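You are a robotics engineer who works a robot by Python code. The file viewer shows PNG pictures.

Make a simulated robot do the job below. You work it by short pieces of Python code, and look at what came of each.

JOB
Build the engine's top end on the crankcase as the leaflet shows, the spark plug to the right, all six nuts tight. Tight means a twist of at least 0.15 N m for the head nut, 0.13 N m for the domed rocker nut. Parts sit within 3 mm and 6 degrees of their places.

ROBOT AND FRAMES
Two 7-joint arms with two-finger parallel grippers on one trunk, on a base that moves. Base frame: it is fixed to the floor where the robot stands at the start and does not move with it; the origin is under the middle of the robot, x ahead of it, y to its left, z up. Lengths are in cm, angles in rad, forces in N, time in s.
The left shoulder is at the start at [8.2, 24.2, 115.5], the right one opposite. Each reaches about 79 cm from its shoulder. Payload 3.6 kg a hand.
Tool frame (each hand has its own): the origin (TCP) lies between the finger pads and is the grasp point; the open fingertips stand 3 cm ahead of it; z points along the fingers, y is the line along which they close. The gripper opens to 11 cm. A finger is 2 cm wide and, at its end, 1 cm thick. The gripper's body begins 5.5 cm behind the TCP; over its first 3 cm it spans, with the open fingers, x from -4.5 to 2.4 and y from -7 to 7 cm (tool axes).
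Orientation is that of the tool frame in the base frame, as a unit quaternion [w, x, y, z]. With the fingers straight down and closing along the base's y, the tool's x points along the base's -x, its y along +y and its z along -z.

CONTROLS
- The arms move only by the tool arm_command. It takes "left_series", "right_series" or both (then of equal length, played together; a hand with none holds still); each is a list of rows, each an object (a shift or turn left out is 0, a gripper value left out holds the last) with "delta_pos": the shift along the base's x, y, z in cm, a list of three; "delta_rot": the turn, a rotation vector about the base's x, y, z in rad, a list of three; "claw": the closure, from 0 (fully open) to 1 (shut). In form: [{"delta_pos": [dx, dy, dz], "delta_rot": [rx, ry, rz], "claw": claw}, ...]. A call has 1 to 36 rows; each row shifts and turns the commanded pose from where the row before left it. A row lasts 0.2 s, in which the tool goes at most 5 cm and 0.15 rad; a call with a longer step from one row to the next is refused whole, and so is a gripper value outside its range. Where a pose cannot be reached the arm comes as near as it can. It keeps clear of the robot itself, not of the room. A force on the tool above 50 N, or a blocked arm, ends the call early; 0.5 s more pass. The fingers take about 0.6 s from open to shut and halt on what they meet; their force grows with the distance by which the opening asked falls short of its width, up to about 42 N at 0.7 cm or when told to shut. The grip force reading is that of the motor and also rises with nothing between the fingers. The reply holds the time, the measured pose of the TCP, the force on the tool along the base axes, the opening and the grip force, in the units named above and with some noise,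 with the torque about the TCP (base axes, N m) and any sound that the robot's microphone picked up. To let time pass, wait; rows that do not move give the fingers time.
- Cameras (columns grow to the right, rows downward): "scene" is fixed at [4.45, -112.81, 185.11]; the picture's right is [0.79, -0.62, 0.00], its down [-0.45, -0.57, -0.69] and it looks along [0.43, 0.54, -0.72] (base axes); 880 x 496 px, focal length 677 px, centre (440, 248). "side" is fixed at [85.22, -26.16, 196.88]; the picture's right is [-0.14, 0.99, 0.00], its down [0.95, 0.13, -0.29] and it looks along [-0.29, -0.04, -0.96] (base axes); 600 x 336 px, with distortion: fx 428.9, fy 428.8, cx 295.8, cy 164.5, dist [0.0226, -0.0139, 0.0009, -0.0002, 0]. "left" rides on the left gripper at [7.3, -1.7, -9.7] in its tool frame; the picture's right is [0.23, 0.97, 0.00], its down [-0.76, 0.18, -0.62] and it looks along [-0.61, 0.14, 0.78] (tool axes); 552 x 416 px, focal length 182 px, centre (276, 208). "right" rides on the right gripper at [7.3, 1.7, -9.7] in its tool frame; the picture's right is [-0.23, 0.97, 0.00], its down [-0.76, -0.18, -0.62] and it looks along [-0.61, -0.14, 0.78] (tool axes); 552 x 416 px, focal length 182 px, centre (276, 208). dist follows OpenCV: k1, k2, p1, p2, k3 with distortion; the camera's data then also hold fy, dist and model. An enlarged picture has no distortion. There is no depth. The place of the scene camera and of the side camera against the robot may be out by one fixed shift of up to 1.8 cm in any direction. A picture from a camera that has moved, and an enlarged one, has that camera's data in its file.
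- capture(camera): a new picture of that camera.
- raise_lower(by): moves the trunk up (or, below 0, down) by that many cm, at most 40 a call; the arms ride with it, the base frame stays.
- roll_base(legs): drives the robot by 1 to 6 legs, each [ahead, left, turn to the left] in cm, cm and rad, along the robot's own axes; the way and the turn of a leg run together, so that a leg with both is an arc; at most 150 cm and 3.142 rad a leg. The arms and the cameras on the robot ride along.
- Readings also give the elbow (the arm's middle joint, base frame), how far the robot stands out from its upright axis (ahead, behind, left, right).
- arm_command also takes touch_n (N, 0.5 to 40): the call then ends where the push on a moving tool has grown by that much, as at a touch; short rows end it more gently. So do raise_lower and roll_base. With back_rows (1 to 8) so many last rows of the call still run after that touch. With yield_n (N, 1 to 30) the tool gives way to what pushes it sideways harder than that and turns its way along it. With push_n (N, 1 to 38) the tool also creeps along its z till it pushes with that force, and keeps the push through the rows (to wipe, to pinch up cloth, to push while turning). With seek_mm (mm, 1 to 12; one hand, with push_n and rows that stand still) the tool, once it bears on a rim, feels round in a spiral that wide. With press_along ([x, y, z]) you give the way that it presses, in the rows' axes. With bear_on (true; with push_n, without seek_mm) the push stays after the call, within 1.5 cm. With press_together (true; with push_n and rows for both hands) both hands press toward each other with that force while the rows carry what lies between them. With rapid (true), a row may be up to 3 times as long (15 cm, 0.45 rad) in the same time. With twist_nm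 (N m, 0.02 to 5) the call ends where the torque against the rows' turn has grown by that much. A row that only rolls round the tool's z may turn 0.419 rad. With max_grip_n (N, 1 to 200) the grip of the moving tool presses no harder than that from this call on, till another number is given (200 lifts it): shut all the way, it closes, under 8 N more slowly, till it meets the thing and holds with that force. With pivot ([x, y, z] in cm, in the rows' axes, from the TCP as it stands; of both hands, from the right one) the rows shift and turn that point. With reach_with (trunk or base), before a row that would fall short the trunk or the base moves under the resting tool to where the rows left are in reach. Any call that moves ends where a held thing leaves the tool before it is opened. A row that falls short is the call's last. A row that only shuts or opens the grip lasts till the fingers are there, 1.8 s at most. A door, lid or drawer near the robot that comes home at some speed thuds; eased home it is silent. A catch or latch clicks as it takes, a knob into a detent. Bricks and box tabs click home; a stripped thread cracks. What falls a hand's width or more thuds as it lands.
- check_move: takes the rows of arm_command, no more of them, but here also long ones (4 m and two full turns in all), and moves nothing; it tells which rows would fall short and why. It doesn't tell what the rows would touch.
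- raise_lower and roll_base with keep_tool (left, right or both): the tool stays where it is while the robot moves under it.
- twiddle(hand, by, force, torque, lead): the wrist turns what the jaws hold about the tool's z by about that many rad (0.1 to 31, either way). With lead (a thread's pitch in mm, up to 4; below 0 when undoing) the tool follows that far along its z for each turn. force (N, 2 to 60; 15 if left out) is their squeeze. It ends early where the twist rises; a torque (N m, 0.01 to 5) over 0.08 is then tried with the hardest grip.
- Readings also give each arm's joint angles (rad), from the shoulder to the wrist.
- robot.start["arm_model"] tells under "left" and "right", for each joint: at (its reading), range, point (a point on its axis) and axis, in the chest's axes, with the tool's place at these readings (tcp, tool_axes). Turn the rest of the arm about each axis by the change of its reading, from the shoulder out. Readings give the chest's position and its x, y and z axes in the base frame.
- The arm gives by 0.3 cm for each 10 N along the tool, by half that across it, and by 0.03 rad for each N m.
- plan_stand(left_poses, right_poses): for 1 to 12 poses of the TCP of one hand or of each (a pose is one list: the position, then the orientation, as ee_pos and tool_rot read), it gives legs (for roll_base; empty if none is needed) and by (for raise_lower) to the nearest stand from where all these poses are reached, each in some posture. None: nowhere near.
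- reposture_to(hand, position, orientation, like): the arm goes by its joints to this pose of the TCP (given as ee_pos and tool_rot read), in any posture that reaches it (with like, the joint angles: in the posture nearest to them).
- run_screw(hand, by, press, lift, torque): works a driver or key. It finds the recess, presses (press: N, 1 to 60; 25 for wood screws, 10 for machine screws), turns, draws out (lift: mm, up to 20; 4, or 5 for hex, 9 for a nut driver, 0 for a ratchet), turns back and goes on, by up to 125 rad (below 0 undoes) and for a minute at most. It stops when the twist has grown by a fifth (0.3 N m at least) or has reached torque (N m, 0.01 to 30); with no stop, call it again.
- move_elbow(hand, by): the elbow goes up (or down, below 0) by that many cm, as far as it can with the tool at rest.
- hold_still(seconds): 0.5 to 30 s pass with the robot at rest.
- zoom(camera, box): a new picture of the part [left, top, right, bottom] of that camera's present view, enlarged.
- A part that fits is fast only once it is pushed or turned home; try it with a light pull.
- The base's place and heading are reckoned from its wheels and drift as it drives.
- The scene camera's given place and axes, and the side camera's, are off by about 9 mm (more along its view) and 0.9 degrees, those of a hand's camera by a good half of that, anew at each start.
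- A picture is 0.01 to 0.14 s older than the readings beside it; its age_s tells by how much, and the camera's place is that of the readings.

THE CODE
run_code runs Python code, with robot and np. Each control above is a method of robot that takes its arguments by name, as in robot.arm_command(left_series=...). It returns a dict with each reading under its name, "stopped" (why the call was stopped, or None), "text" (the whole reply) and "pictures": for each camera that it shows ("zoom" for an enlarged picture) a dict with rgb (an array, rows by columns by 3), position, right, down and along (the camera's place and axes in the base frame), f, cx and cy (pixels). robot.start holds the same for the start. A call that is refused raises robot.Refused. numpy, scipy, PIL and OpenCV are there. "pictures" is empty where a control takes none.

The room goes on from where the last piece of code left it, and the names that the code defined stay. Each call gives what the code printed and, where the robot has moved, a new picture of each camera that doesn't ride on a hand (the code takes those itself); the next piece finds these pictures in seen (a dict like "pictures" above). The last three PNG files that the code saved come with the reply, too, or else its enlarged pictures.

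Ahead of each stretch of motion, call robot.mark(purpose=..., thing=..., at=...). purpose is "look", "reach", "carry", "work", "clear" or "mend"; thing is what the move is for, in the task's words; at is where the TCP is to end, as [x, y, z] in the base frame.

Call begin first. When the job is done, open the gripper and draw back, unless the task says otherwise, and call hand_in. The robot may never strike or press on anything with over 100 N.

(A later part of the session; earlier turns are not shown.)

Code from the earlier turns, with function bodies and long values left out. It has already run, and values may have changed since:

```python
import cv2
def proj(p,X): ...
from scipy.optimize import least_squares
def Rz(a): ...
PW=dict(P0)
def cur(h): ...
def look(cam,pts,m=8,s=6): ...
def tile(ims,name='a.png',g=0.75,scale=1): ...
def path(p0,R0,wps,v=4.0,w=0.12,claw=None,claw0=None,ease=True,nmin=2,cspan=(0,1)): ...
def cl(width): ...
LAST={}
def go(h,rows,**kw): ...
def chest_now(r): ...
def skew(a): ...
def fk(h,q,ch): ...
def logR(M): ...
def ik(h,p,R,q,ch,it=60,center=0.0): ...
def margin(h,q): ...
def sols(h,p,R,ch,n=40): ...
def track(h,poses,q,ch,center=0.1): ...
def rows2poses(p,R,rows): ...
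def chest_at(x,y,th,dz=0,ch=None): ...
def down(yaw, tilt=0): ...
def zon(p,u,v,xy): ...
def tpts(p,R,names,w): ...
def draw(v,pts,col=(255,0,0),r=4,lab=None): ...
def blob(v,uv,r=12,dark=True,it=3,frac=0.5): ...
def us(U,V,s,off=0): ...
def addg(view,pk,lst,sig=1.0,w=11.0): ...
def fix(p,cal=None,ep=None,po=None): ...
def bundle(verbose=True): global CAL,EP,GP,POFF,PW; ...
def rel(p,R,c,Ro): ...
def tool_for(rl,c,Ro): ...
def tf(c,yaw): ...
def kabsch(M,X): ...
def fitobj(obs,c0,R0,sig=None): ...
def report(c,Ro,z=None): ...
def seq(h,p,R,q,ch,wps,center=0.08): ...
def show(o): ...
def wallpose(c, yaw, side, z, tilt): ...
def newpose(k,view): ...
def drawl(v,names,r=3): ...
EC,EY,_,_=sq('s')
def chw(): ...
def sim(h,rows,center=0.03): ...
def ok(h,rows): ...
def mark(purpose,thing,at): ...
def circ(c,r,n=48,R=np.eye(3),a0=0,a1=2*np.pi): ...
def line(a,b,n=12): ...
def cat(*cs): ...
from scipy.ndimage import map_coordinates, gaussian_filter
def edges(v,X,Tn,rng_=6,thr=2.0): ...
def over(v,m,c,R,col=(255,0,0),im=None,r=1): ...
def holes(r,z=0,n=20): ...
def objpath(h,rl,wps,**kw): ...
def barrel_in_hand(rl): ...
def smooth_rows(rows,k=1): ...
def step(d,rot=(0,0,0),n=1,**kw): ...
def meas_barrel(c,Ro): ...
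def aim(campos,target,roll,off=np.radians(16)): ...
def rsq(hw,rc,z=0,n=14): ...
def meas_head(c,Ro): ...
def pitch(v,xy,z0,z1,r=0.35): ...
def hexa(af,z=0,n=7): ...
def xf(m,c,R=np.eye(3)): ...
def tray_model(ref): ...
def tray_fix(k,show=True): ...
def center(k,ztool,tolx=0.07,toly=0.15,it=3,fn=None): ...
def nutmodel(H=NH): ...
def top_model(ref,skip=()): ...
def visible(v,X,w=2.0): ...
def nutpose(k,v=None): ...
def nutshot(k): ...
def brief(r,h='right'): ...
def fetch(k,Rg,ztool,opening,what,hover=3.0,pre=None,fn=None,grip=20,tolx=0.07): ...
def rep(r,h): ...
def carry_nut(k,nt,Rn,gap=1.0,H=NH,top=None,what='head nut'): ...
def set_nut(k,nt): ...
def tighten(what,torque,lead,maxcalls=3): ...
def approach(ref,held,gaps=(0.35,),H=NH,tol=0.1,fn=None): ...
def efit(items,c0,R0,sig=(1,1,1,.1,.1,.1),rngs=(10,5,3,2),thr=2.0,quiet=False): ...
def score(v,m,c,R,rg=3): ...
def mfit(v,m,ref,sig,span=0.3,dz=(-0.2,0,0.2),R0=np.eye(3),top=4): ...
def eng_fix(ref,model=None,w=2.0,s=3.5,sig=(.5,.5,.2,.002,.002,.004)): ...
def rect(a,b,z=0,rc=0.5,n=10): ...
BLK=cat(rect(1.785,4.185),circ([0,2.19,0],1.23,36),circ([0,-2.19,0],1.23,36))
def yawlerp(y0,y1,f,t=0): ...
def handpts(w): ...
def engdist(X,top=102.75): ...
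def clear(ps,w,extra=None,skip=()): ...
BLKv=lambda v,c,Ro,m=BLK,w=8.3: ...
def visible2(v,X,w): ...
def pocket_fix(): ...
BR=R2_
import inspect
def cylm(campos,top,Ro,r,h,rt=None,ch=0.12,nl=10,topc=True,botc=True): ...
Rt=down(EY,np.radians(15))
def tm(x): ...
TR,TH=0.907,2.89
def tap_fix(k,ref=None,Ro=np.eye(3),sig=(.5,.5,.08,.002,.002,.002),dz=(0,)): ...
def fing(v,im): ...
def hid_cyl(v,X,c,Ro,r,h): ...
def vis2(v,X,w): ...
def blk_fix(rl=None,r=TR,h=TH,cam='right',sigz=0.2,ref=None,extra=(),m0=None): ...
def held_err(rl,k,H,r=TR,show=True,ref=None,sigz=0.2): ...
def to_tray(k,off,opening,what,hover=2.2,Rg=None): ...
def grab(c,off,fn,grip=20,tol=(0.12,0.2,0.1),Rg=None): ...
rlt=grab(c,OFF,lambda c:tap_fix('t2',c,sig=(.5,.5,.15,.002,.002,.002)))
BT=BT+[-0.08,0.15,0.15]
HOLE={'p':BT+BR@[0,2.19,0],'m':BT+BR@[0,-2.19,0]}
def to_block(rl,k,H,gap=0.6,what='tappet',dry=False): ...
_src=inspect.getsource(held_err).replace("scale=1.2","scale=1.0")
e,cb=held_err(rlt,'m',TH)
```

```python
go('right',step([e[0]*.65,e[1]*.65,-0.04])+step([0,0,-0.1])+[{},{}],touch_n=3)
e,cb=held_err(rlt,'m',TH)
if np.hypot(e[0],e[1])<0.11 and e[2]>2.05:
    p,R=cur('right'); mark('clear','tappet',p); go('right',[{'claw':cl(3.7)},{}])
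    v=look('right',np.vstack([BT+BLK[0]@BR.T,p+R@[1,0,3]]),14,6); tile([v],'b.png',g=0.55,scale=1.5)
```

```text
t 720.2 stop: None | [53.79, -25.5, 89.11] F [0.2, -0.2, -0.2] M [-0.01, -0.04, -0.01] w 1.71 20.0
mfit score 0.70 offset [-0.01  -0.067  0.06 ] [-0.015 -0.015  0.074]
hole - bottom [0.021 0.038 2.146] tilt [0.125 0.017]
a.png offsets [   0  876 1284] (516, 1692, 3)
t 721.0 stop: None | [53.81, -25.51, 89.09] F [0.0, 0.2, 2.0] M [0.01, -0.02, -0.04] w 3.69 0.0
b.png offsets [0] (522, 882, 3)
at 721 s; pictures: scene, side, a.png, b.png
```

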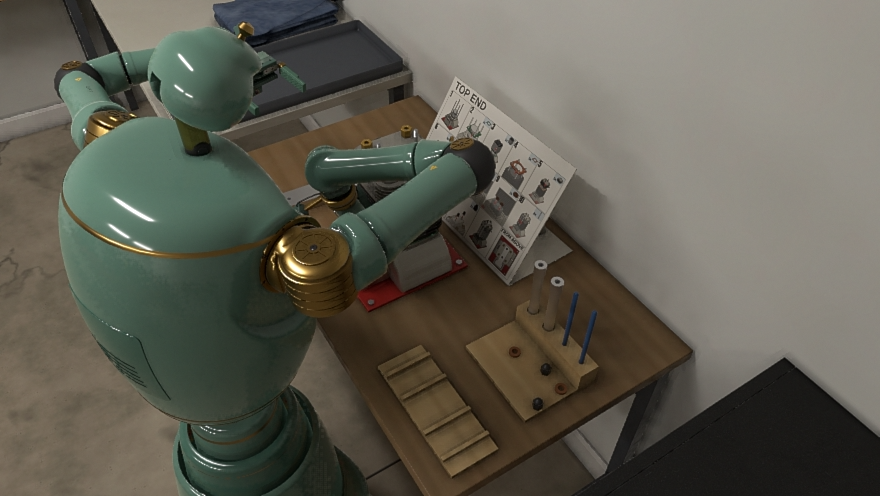

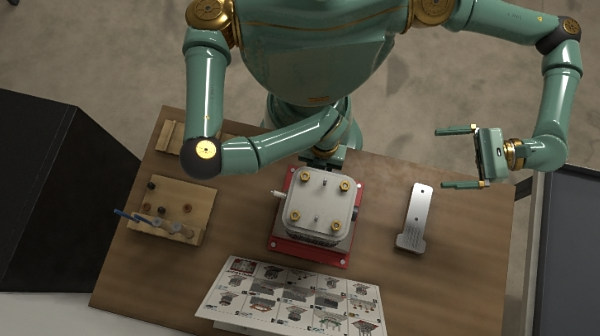

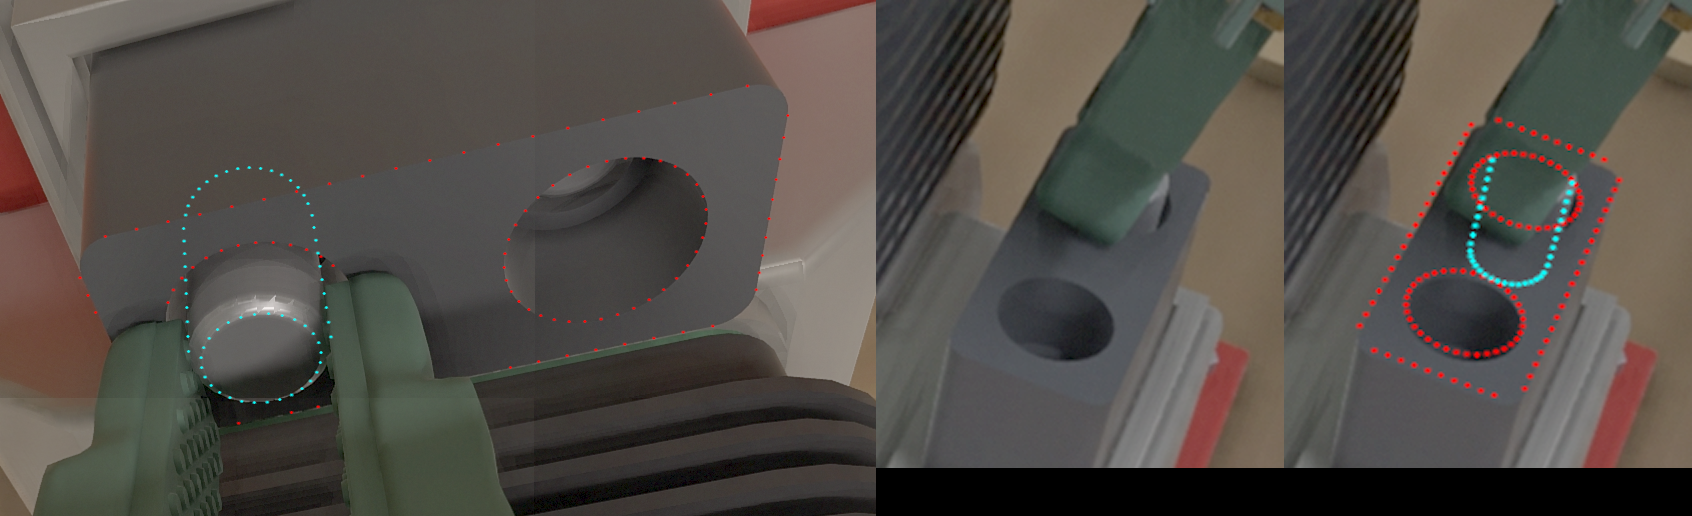

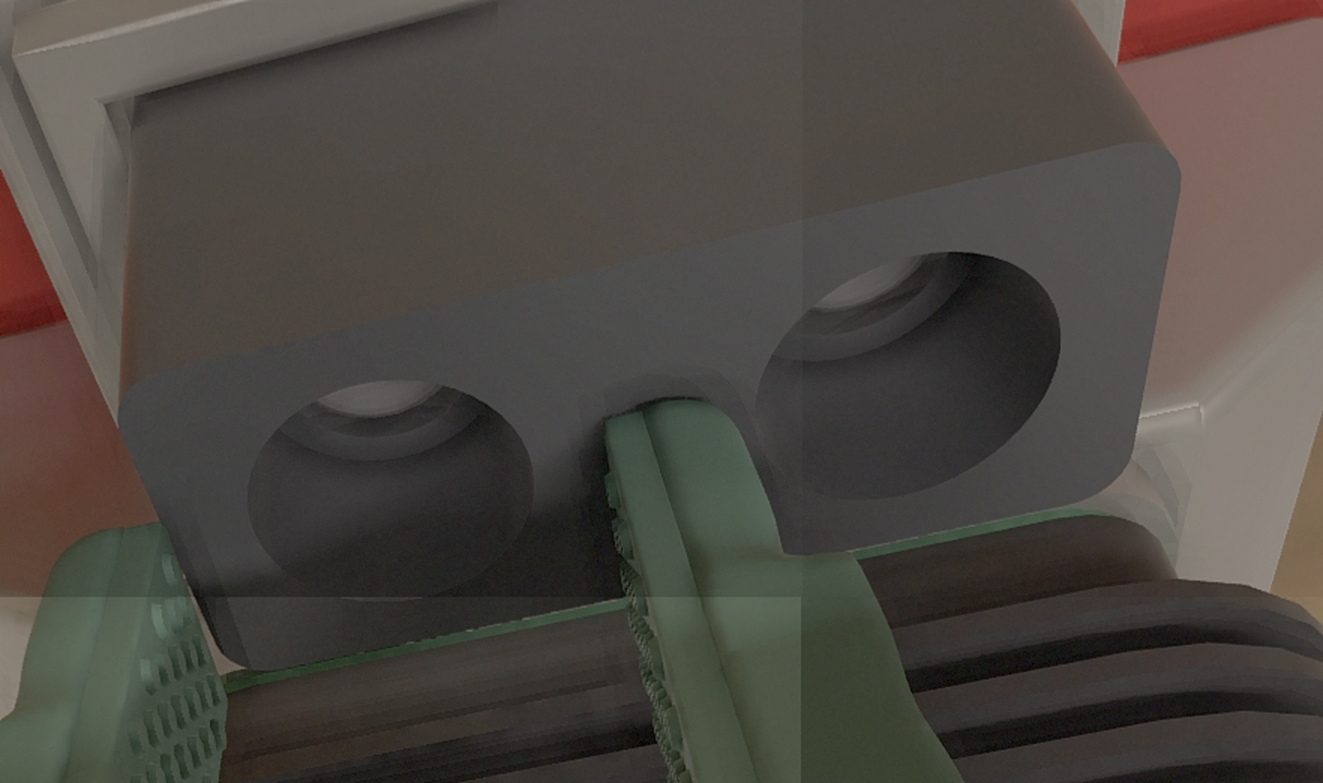

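```python
SR,SI,SH=1.17,0.615,0.66
def sealm(campos,top,Ro,r=None,ri=None,h=None):
    r=r or SR; ri=ri or SI; h=h or SH
    o=Ro.T@(campos-top); a=np.arctan2(o[1],o[0]); b=np.arccos(r/np.hypot(o[0],o[1]))
    return cat(circ([0,0,0],r,40),circ([0,0,0],ri,24),circ([0,0,-h],r,20,a0=a-b*0.9,a1=a+b),circ([0,0,-h],ri,8,a0=a+np.pi-0.8,a1=a+np.pi+1.0))
def seal_fix(ref,Ro=np.eye(3),sig=(.5,.5,.2,.002,.002,.002),dz=(-.1,0,.1)):
    p,R=cur('right'); v=look('right',np.array([ref,p+R@[1,2.2,3],p+R@[1,-2.2,3]]),22,6)
    m=sealm(fix(v)['position'],ref,Ro); k=vis2(v,ref+m[0]@Ro.T,LAST['right_gripper_width']+0.1); m=(m[0][k],m[1][k])
    c,Ro=mfit(v,m,ref,sig,R0=Ro,dz=dz); SEALR[0]=Ro; return c,v,over(v,m,c,Ro)
SEALR=[np.eye(3)]
OFS=np.array([0.55,0,2.64])
to_tray('w1',OFS,3.7,'seal',hover=1.8)
c,v,im=seal_fix(PW['w1']); p,R=cur('right'); print(R.T@(c-p))
cp=fix(v)['position']; x=np.array([c[0],c[1],c[2],SI,SH])
for rg in(4,3,2):
    m=sealm(cp,x[:3],np.eye(3),SR,x[3],x[4]); E=edges(v,x[:3]+m[0],m[1],rg,1.0)
    res=lambda x:(((proj(fix(v),x[:3]+sealm(cp,x[:3],np.eye(3),SR,x[3],x[4])[0])-E[0])*E[1]).sum(1))[E[2]]
    x=least_squares(res,x,loss='cauchy',f_scale=.5).x
print(x,np.median(np.abs(res(x))))
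tile([fing(v,over(v,sealm(cp,x[:3],np.eye(3),SR,x[3],x[4]),x[:3],np.eye(3)))],g=0.6,scale=2)
```

```text
clearances {'engine': (1.1, 0), 'tube1': (3.9, 12), 'tube2': (3.3, 12), 'rod1': (5.5, 12), 'rsm': (5.5, 0)}
t 724.2 stop: None | [65.67, -61.73, 80.02] F [-0.3, 0.8, 0.4] M [0.0, 0.01, 0.0] w 3.68 0.1
mfit score 0.47 offset [ 0.142 -0.017 -0.097] [ 0.004  0.008 -0.   ]
[0.626 0.047 4.565]
[ 65.965 -61.643  75.596   0.633   0.591] 0.06210888054545735
a.png offsets [0] (342, 606, 3)
at 724 s; pictures: scene, side, a.png
```

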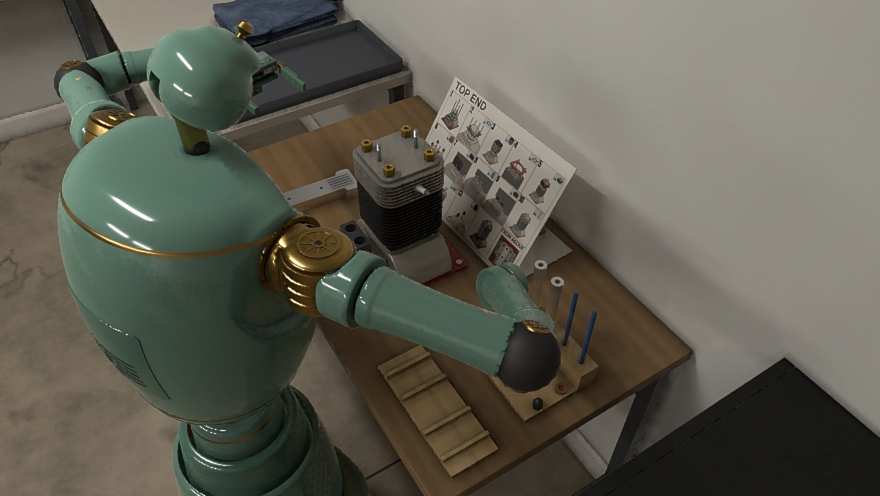

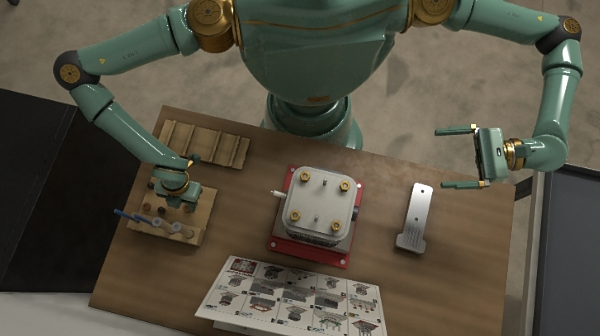

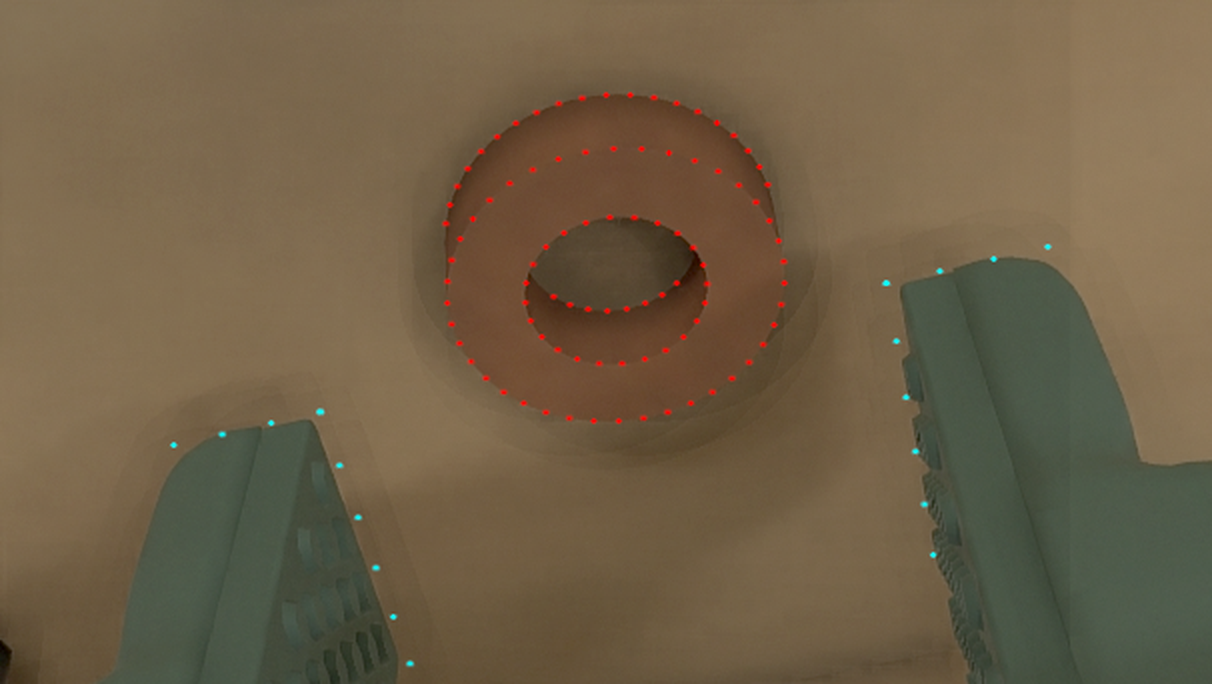

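```python
SI,SH=0.633,0.595; OFS=np.array([0.56,0,2.69]); c=x[:3].copy()
p,R=cur('right'); d=c-Rt@OFS-p; print(d)
go('right',step([d[0]*.6,d[1]*.6,d[2]*.4],logR(Rt@R.T))+step([d[0]*.1,d[1]*.1,d[2]*.4])+step([0,0,d[2]*.2])+[{}])
c,v,im=seal_fix(c); p,R=cur('right'); e=R.T@(c-p)-OFS; print('in tool err',e); tile([fing(v,im)],g=0.6,scale=2)
```

```text
[ 0.33   0.03  -1.748]
t 725.1 stop: None | [65.86, -61.63, 78.32] F [0.5, 0.4, -0.3] M [0.01, -0.03, -0.01] w 3.68 0.1
mfit score 0.90 offset [-0.087  0.061  0.077] [-0.002 -0.005  0.   ]
in tool err [-0.037 -0.039  0.034]
a.png offsets [0] (354, 606, 3)
at 725 s; pictures: scene, side, a.png
```

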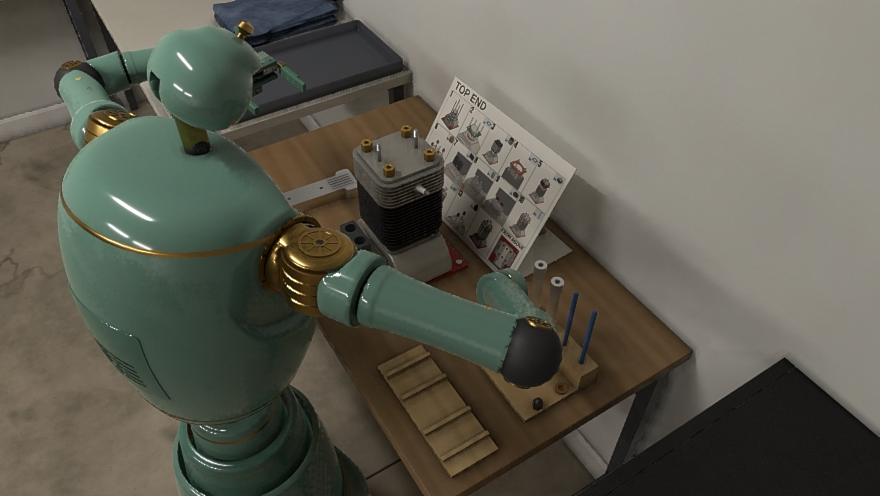

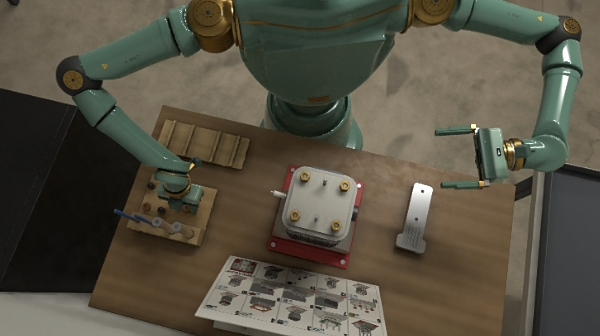

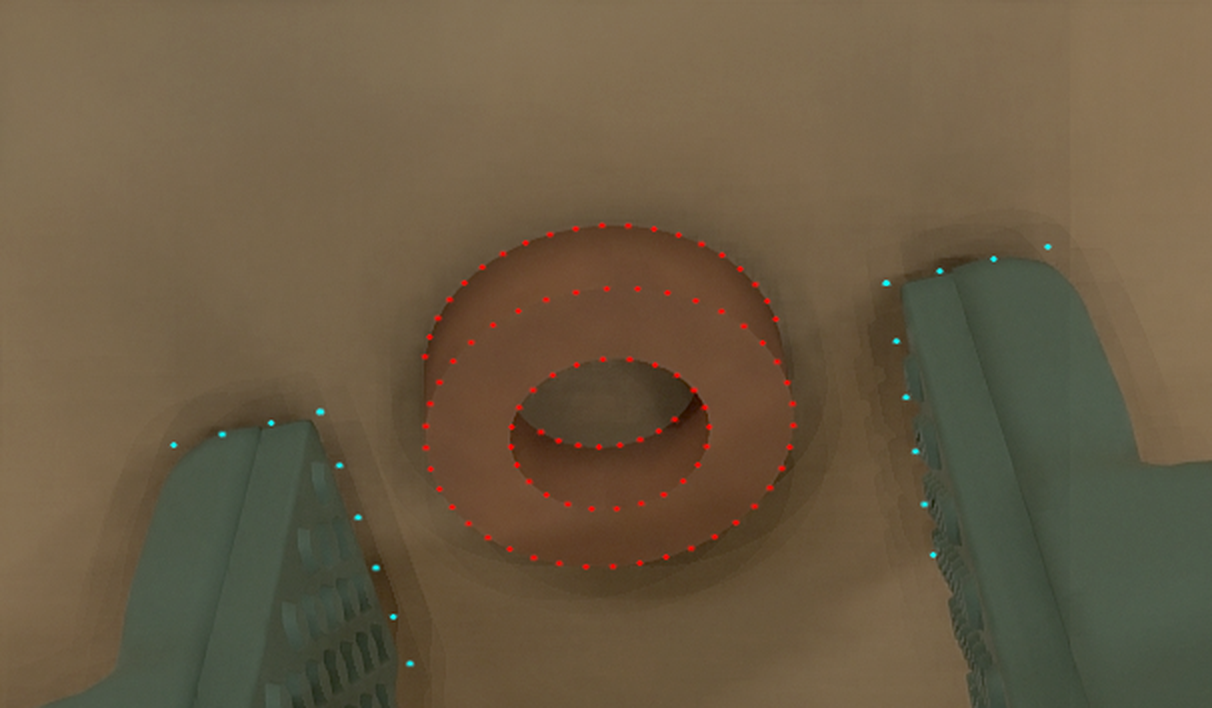

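```python
go('right',[{'claw':1.0}],max_grip_n=14)
c,v,im=seal_fix(c,sig=(.5,.5,.2,.05,.05,.002)); p,R=cur('right'); print('in tool',R.T@(c-p)); rls=rel(p,R,c,SEALR[0]); tile([fing(v,im)],g=0.6,scale=2)
```

```text
t 726.7 stop: None | [65.84, -61.62, 78.33] F [-0.1, 0.4, 0.7] M [-0.02, 0.01, -0.02] w 2.18 11.7
mfit score 0.93 offset [ 0.017  0.041 -0.007] [-0.08  -0.085 -0.   ]
in tool [0.49  0.001 2.74 ]
a.png offsets [0] (354, 606, 3)
at 727 s; pictures: scene, side, a.png
```

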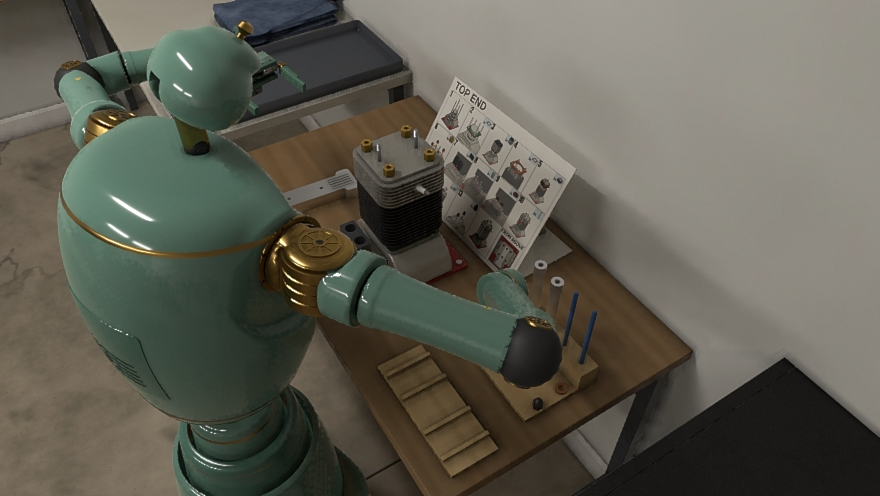

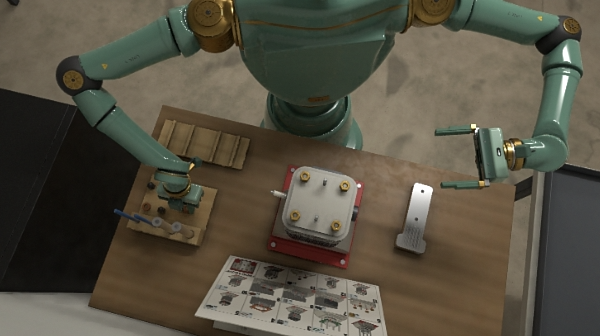

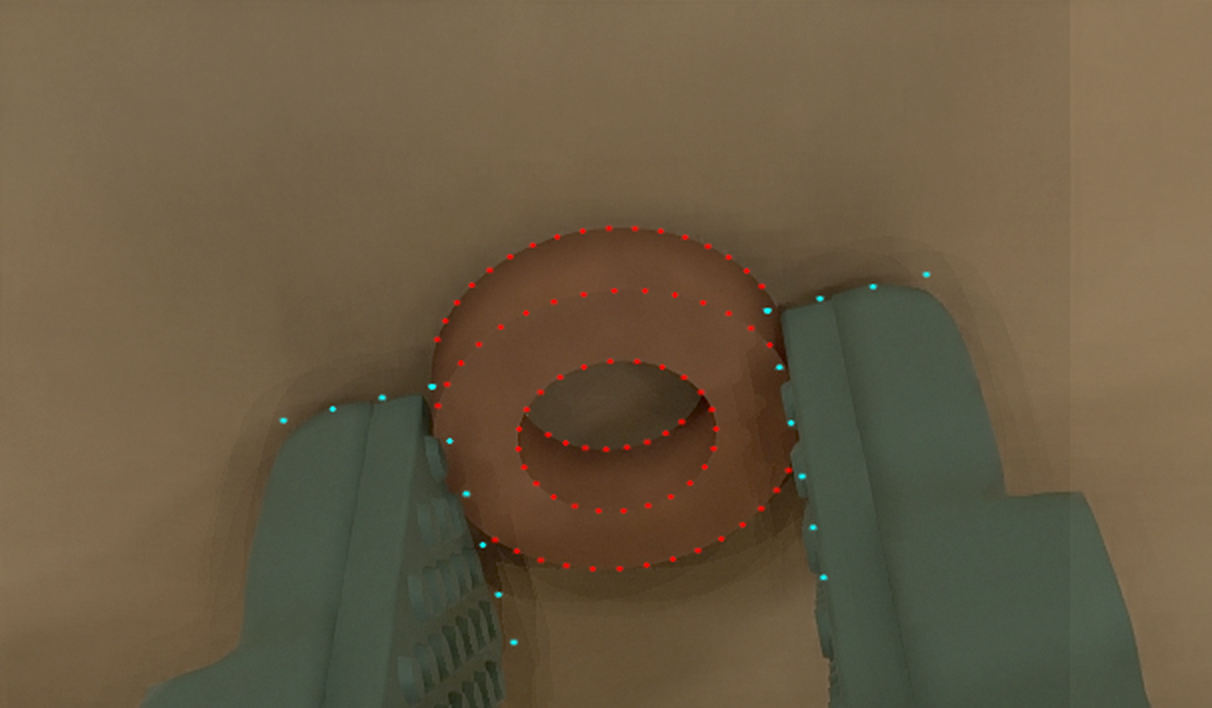

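```python
def seal_err(rl,k,fitheld=True):
    p,R=cur('right'); c,Ro=p+R@rl[0],R@rl[1]
    cb,Rb_,v,im=blk_fix(rl,SR,SH); p,R=cur('right'); c,Ro=p+R@rl[0],R@rl[1]
    m=sealm(fix(v)['position'],c,Ro); kk=vis2(v,c+m[0]@Ro.T,LAST['right_gripper_width']+0.1); m=(m[0][kk],m[1][kk])
    if fitheld:
        c,Ro=efit([(v,m)],c,Ro,sig=(.1,.1,.02,.05,.05,.002),rngs=(5,3,2),quiet=True); print('held now',R.T@(c-p))
    e=cb+Rb_@[0,2.19 if k=='p' else -2.19,0]-(c-Ro[:,2]*SH); print('hole - bottom',Rz(-EY)@e,'tilt',np.degrees(Rz(-EY)@Ro[:,2])[:2])
    im=over(v,m,c,Ro,(0,255,255),im)
    vl=look('left',np.vstack([BT+BLK[0]@BR.T,c,p]),6,6); m=sealm(fix(vl)['position'],c,Ro)
    # the left view's own offset, from the block
    X=cb+BLK[0]@Rb_.T; kk=vis2(vl,X,2.2)&~hid_cyl(vl,X,c,Ro,SR,SH); mb=(BLK[0][kk],BLK[1][kk])
    c2,_=efit([(vl,mb)],cb,Rb_,sig=(.3,.3,.3,.001,.001,.001),rngs=(6,4,3,2),quiet=True); dl=c2-cb
    kk=vis2(vl,c+m[0]@Ro.T,2.0); m=(m[0][kk],m[1][kk])
    big=dict(vl); il=cv2.resize(vl['rgb'],None,fx=3,fy=3,interpolation=cv2.INTER_CUBIC); il0=il.copy()
    for X,col in((c2+mb[0]@Rb_.T,(255,0,0)),(c+dl+m[0]@Ro.T,(0,255,255))):
        for a,b in proj(fix(vl),X): cv2.circle(il,(int((a*3+1)*16),int((b*3+1)*16)),16,col,-1,cv2.LINE_AA,4)
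    tile([im],g=0.55,scale=1.6); tile([il0,il],'b.png',g=0.5)
    return e,cb
if to_block(rls,'p',SH,gap=0.5,what='seal'): e,cb=seal_err(rls,'p')
```

```text
clearances {'engine': (0.8, 14), 'tube1': (4.1, 0), 'tube2': (3.5, 0), 'rod1': (5.7, 0), 'rsm': (5.3, 13)}
t 730.1 stop: None | [54.38, -21.35, 89.61] F [-0.7, 0.0, -0.5] M [0.01, 0.03, 0.01] w 2.18 11.0
mfit score 0.69 offset [0.174 0.096 0.101] [-0.029 -0.023  0.213]
held now [0.498 0.001 2.737]
hole - bottom [-0.145  0.053 -0.313] tilt [-0.001  0.148]
a.png offsets [0] (486, 834, 3)
b.png offsets [  0 612] (630, 1224, 3)
at 730 s; pictures: scene, side, a.png, b.png
```

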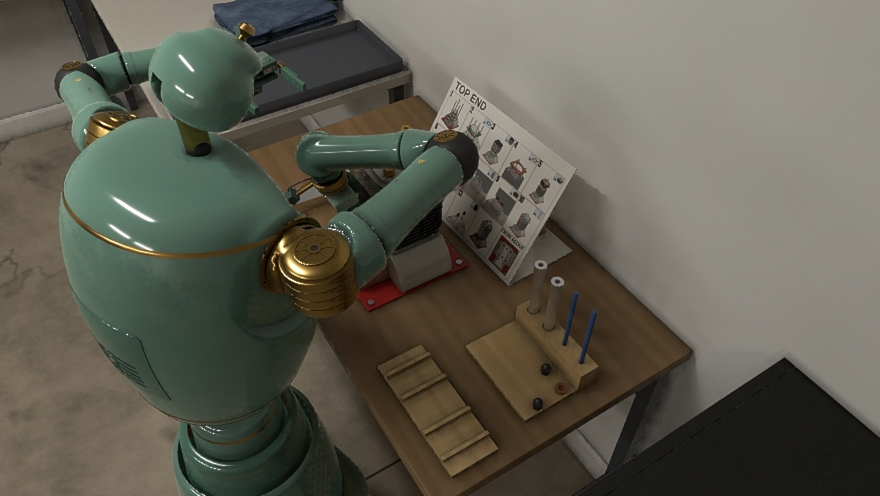

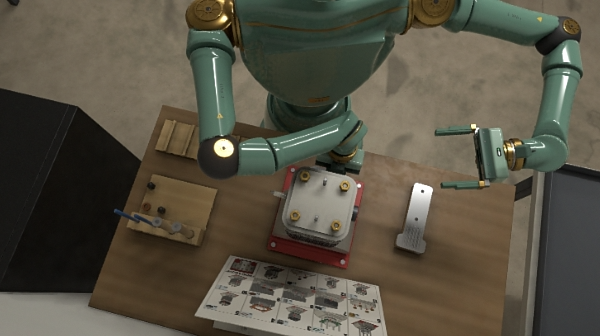

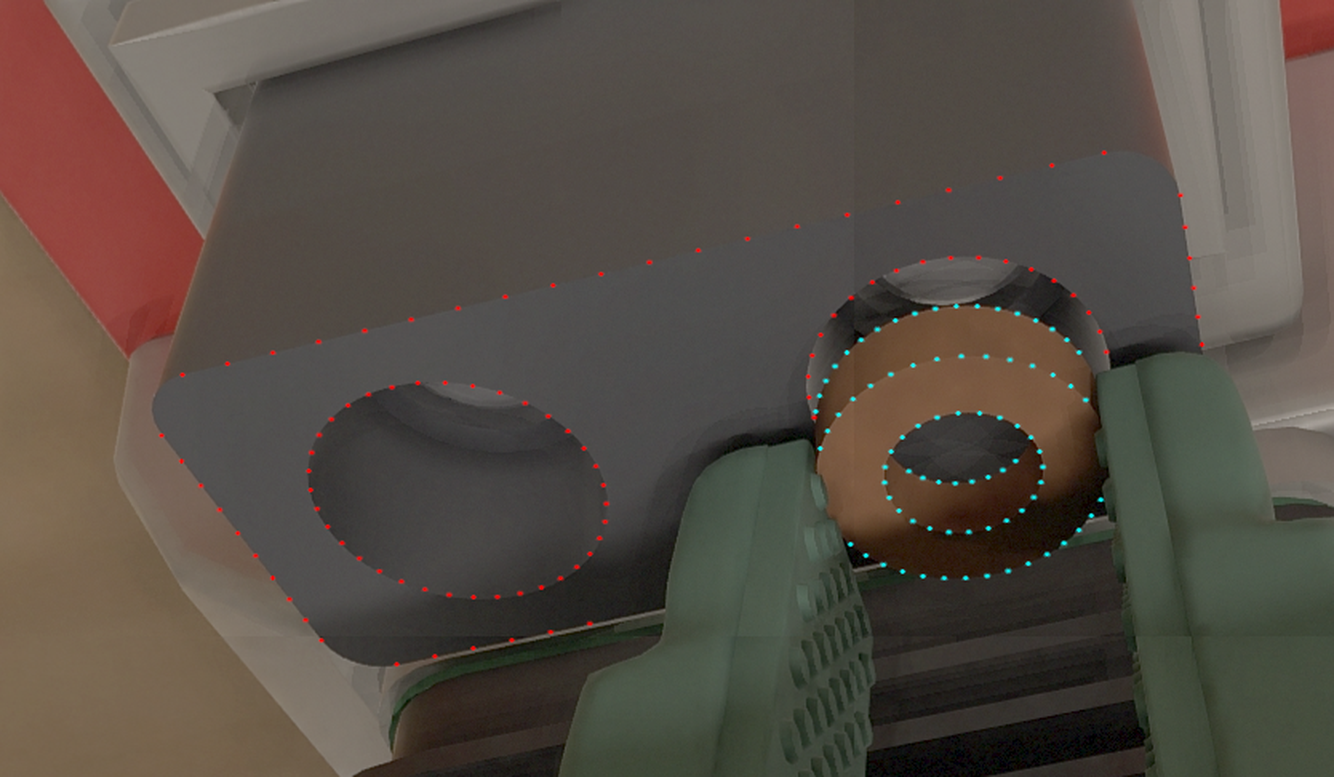

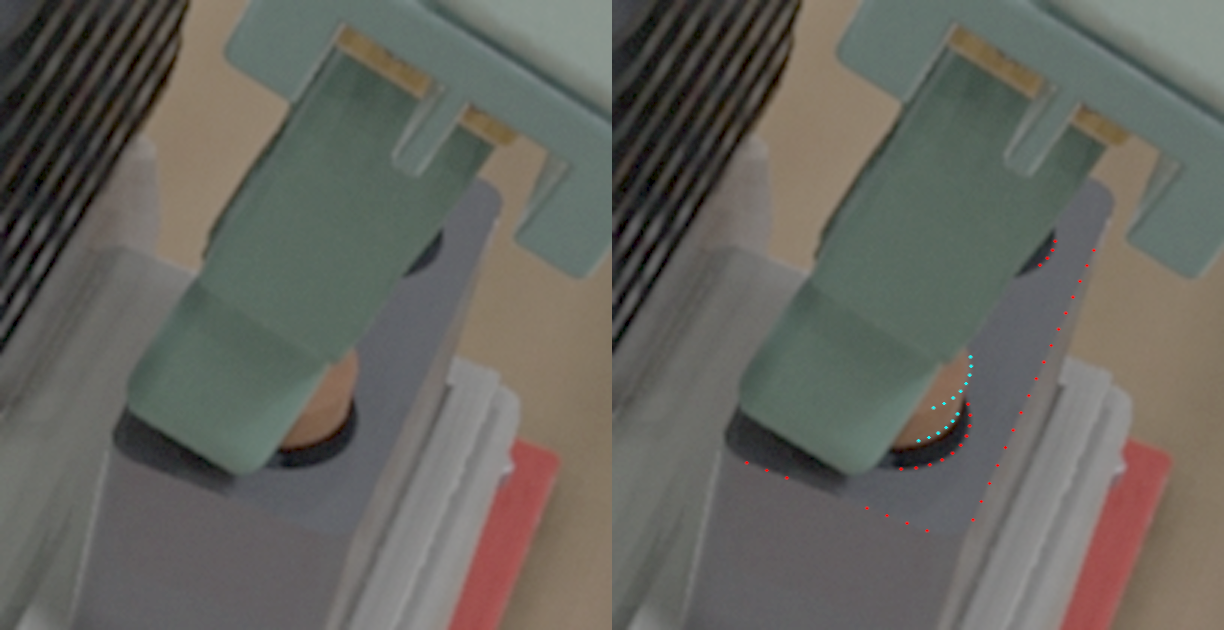

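```python
go('right',step([e[0]*.7,e[1]*.7,e[2]+0.14])+[{},{}])
e,cb=seal_err(rls,'p')
```

```text
t 730.8 stop: None | [54.27, -21.21, 89.39] F [-0.8, 0.1, -0.2] M [0.01, 0.03, -0.05] w 2.18 11.1
mfit score 0.75 offset [-0.02  -0.09  -0.026] [ 0.008 -0.025  0.029]
held now [0.497 0.002 2.737]
hole - bottom [-0.089  0.007 -0.157] tilt [ 0.045 -0.079]
a.png offsets [0] (486, 834, 3)
b.png offsets [  0 612] (630, 1224, 3)
at 731 s; pictures: scene, side, a.png, b.png
```

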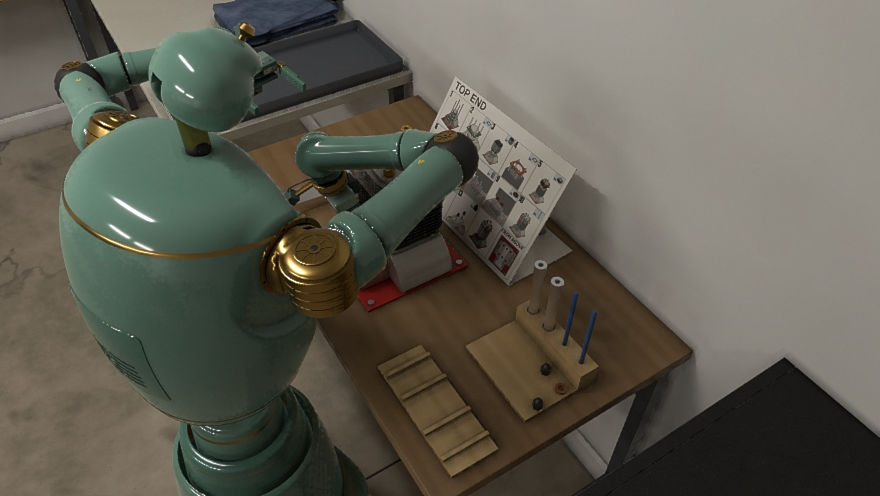

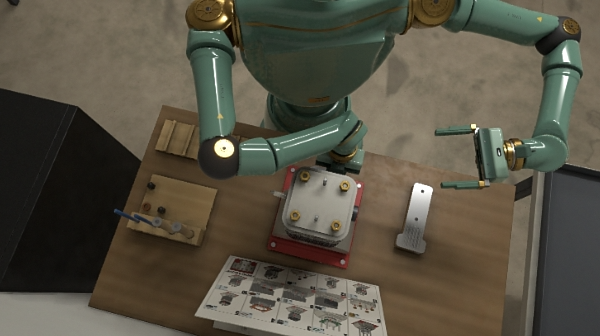

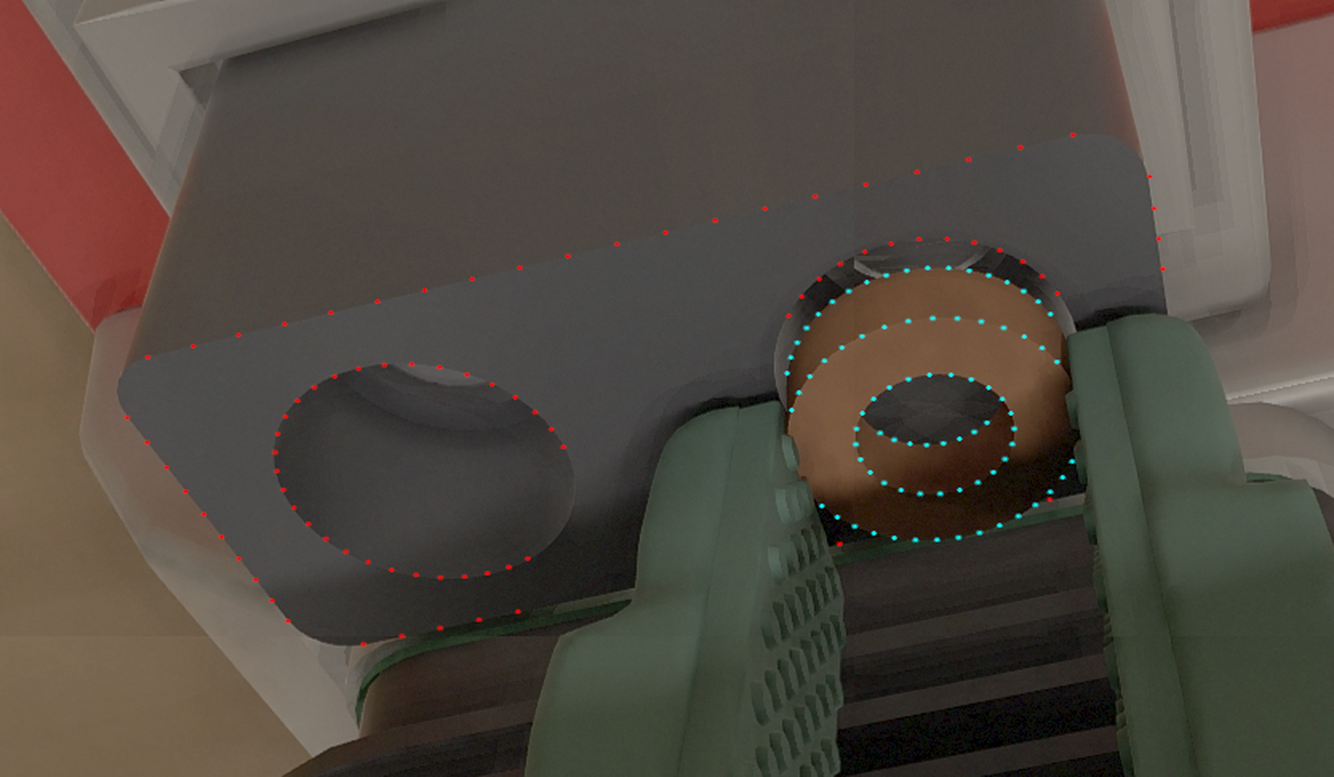

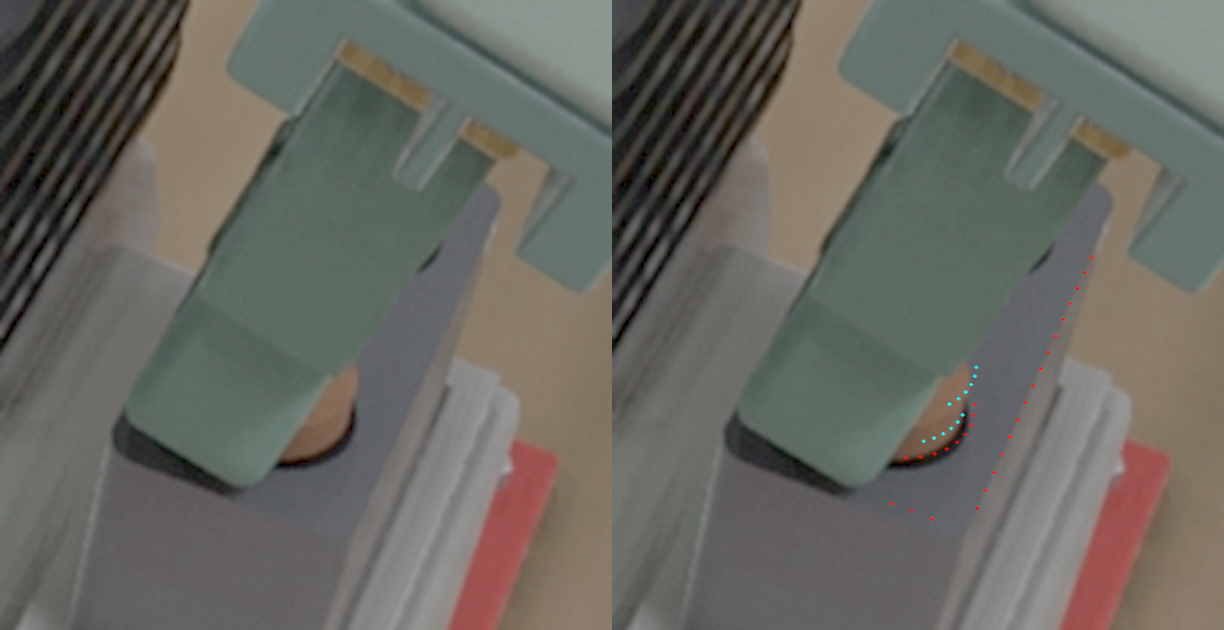

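```python
def left_rel(rl,k,cb,show=True):
    p,R=cur('right'); c,Ro=p+R@rl[0],R@rl[1]; hk=cb+BR@[0,2.19 if k=='p' else -2.19,0]
    vl=look('left',np.vstack([BT+BLK[0]@BR.T,c,p]),6,6); f=fix(vl)
    g=gaussian_filter(vl['rgb'].astype(float),(0.6,0.6,0))
    def best(X,Tn,rg=9):
        uv=proj(f,X); t=proj(f,X+0.01*Tn)-uv; t/=np.linalg.norm(t,axis=1)[:,None]; n=np.stack([-t[:,1],t[:,0]],1); out=[]
        for a in np.arange(-rg,rg+.1,.25):
            for b in np.arange(-rg,rg+.1,.25):
                S_=[np.stack([map_coordinates(g[...,j],[(uv+[a,b]+s*n)[:,1],(uv+[a,b]+s*n)[:,0]],order=1,mode='nearest') for j in range(3)],-1) for s in(-.7,.7)]
                out.append((np.sqrt(np.linalg.norm(S_[0]-S_[1],axis=1)).mean(),a,b))
        return np.array(max(out)[1:])
    mb=cat(BLK,circ(BR.T@(hk-cb),1.23,90)); X=cb+mb[0]@BR.T; kk=vis2(vl,X,2.2)&~hid_cyl(vl,X,c,Ro,SR-0.06,SH); Xb=X[kk]; sb=best(Xb,mb[1][kk]@BR.T)
    o=Ro.T@(f['position']-c); a=np.arctan2(o[1],o[0])
    ms=cat(circ([0,0,0],SR,30,a0=a+1.5,a1=a+2.6),circ([0,0,0],SR,30,a0=a-2.6,a1=a-1.5),circ([0,0,-SH],SR,60,a0=a-1.45,a1=a+1.45)); X=c+ms[0]@Ro.T; kk=vis2(vl,X,2.0); Xs=X[kk]
    # brown-ness picture for the seal
    g0=g; g=np.repeat((g0[...,0]-g0[...,2])[...,None],3,2); ss=best(Xs,ms[1][kk]@Ro.T); g=g0
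    J=np.stack([(proj(f,[c+0.1*Rz(EY)[:,i]])-proj(f,[c]))[0]*10 for i in range(3)],1)
    ray=c-(p+R@[7.3,1.7,-9.7]); ray/=np.linalg.norm(ray); jr=J@(Rz(-EY)@ray); t=jr@(ss-sb)/(jr@jr)
    print('shift block',sb,'seal',ss,'px per cm along right ray',jr,'-> seal further by %.3f'%t,'resid',ss-sb-t*jr)
    il=cv2.resize(vl['rgb'],None,fx=4,fy=4,interpolation=cv2.INTER_CUBIC)
    for X,s_,col in((Xb,sb,(255,0,0)),(Xs,ss,(0,255,255))):
        for a,b in proj(f,X)+s_: cv2.circle(il,(int((a*4+1.5)*16),int((b*4+1.5)*16)),12,col,-1,cv2.LINE_AA,4)
    tile([il],'c.png',g=0.5); return t*ray
dd=left_rel(rls,'p',cb); print(Rz(-EY)@(e-dd))
```

```text
shift block [-0.25  2.25] seal [-0.5  3.5] px per cm along right ray [-18.115   5.134] -> seal further by 0.031 resid [0.309 1.091]
c.png offsets [0] (840, 816, 3)
[-0.11   0.01  -0.135]
at 731 s; pictures: c.png
```

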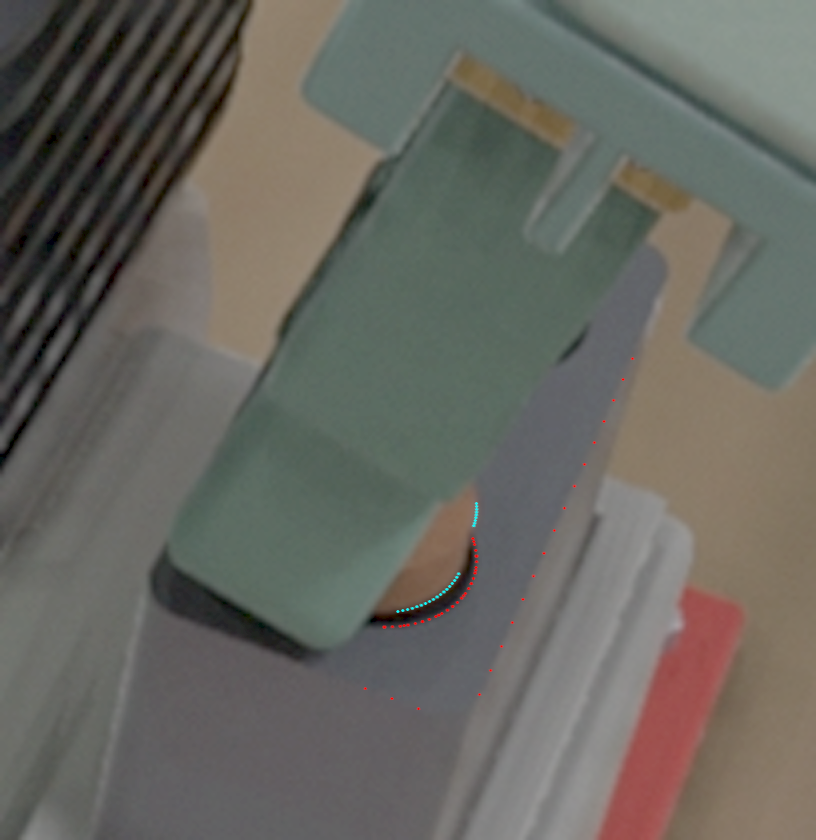

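```python
e=e-0.7*dd
go('right',step([e[0]*.9,e[1]*.9,-0.03])+[{},{}])
e,cb=seal_err(rls,'p'); e=e-0.7*dd; print(Rz(-EY)@e)
if np.hypot(e[0],e[1])<0.07:
    go('right',step([e[0]*.6,e[1]*.6,(e[2]-0.18)*0.4])+step([0,0,(e[2]-0.18)*0.6],n=3)+[{},{}],touch_n=2.5)
    e,cb=seal_err(rls,'p')
```

```text
t 731.5 stop: None | [54.29, -21.14, 89.41] F [0.1, -0.1, 0.3] M [0.02, -0.01, 0.02] w 2.18 11.4
mfit score 0.69 offset [ 0.028 -0.119 -0.005] [-0.01  -0.025  0.074]
held now [0.497 0.002 2.738]
hole - bottom [ 0.011 -0.002 -0.117] tilt [0.008 0.051]
a.png offsets [0] (486, 828, 3)
b.png offsets [  0 612] (630, 1224, 3)
[-0.004  0.    -0.102]
t 733.4 stop: None | [54.2, -21.2, 89.18] F [-0.4, -0.5, 0.1] M [-0.04, 0.02, -0.02] w 2.13 11.9
mfit score 0.71 offset [ 0.005 -0.023 -0.01 ] [ 0.005 -0.033 -0.06 ]
held now [ 0.462 -0.015  2.745]
hole - bottom [-0.021 -0.011  0.121] tilt [-3.154  0.961]
a.png offsets [0] (480, 834, 3)
b.png offsets [  0 612] (630, 1224, 3)
at 733 s; pictures: scene, side, a.png, b.png
```

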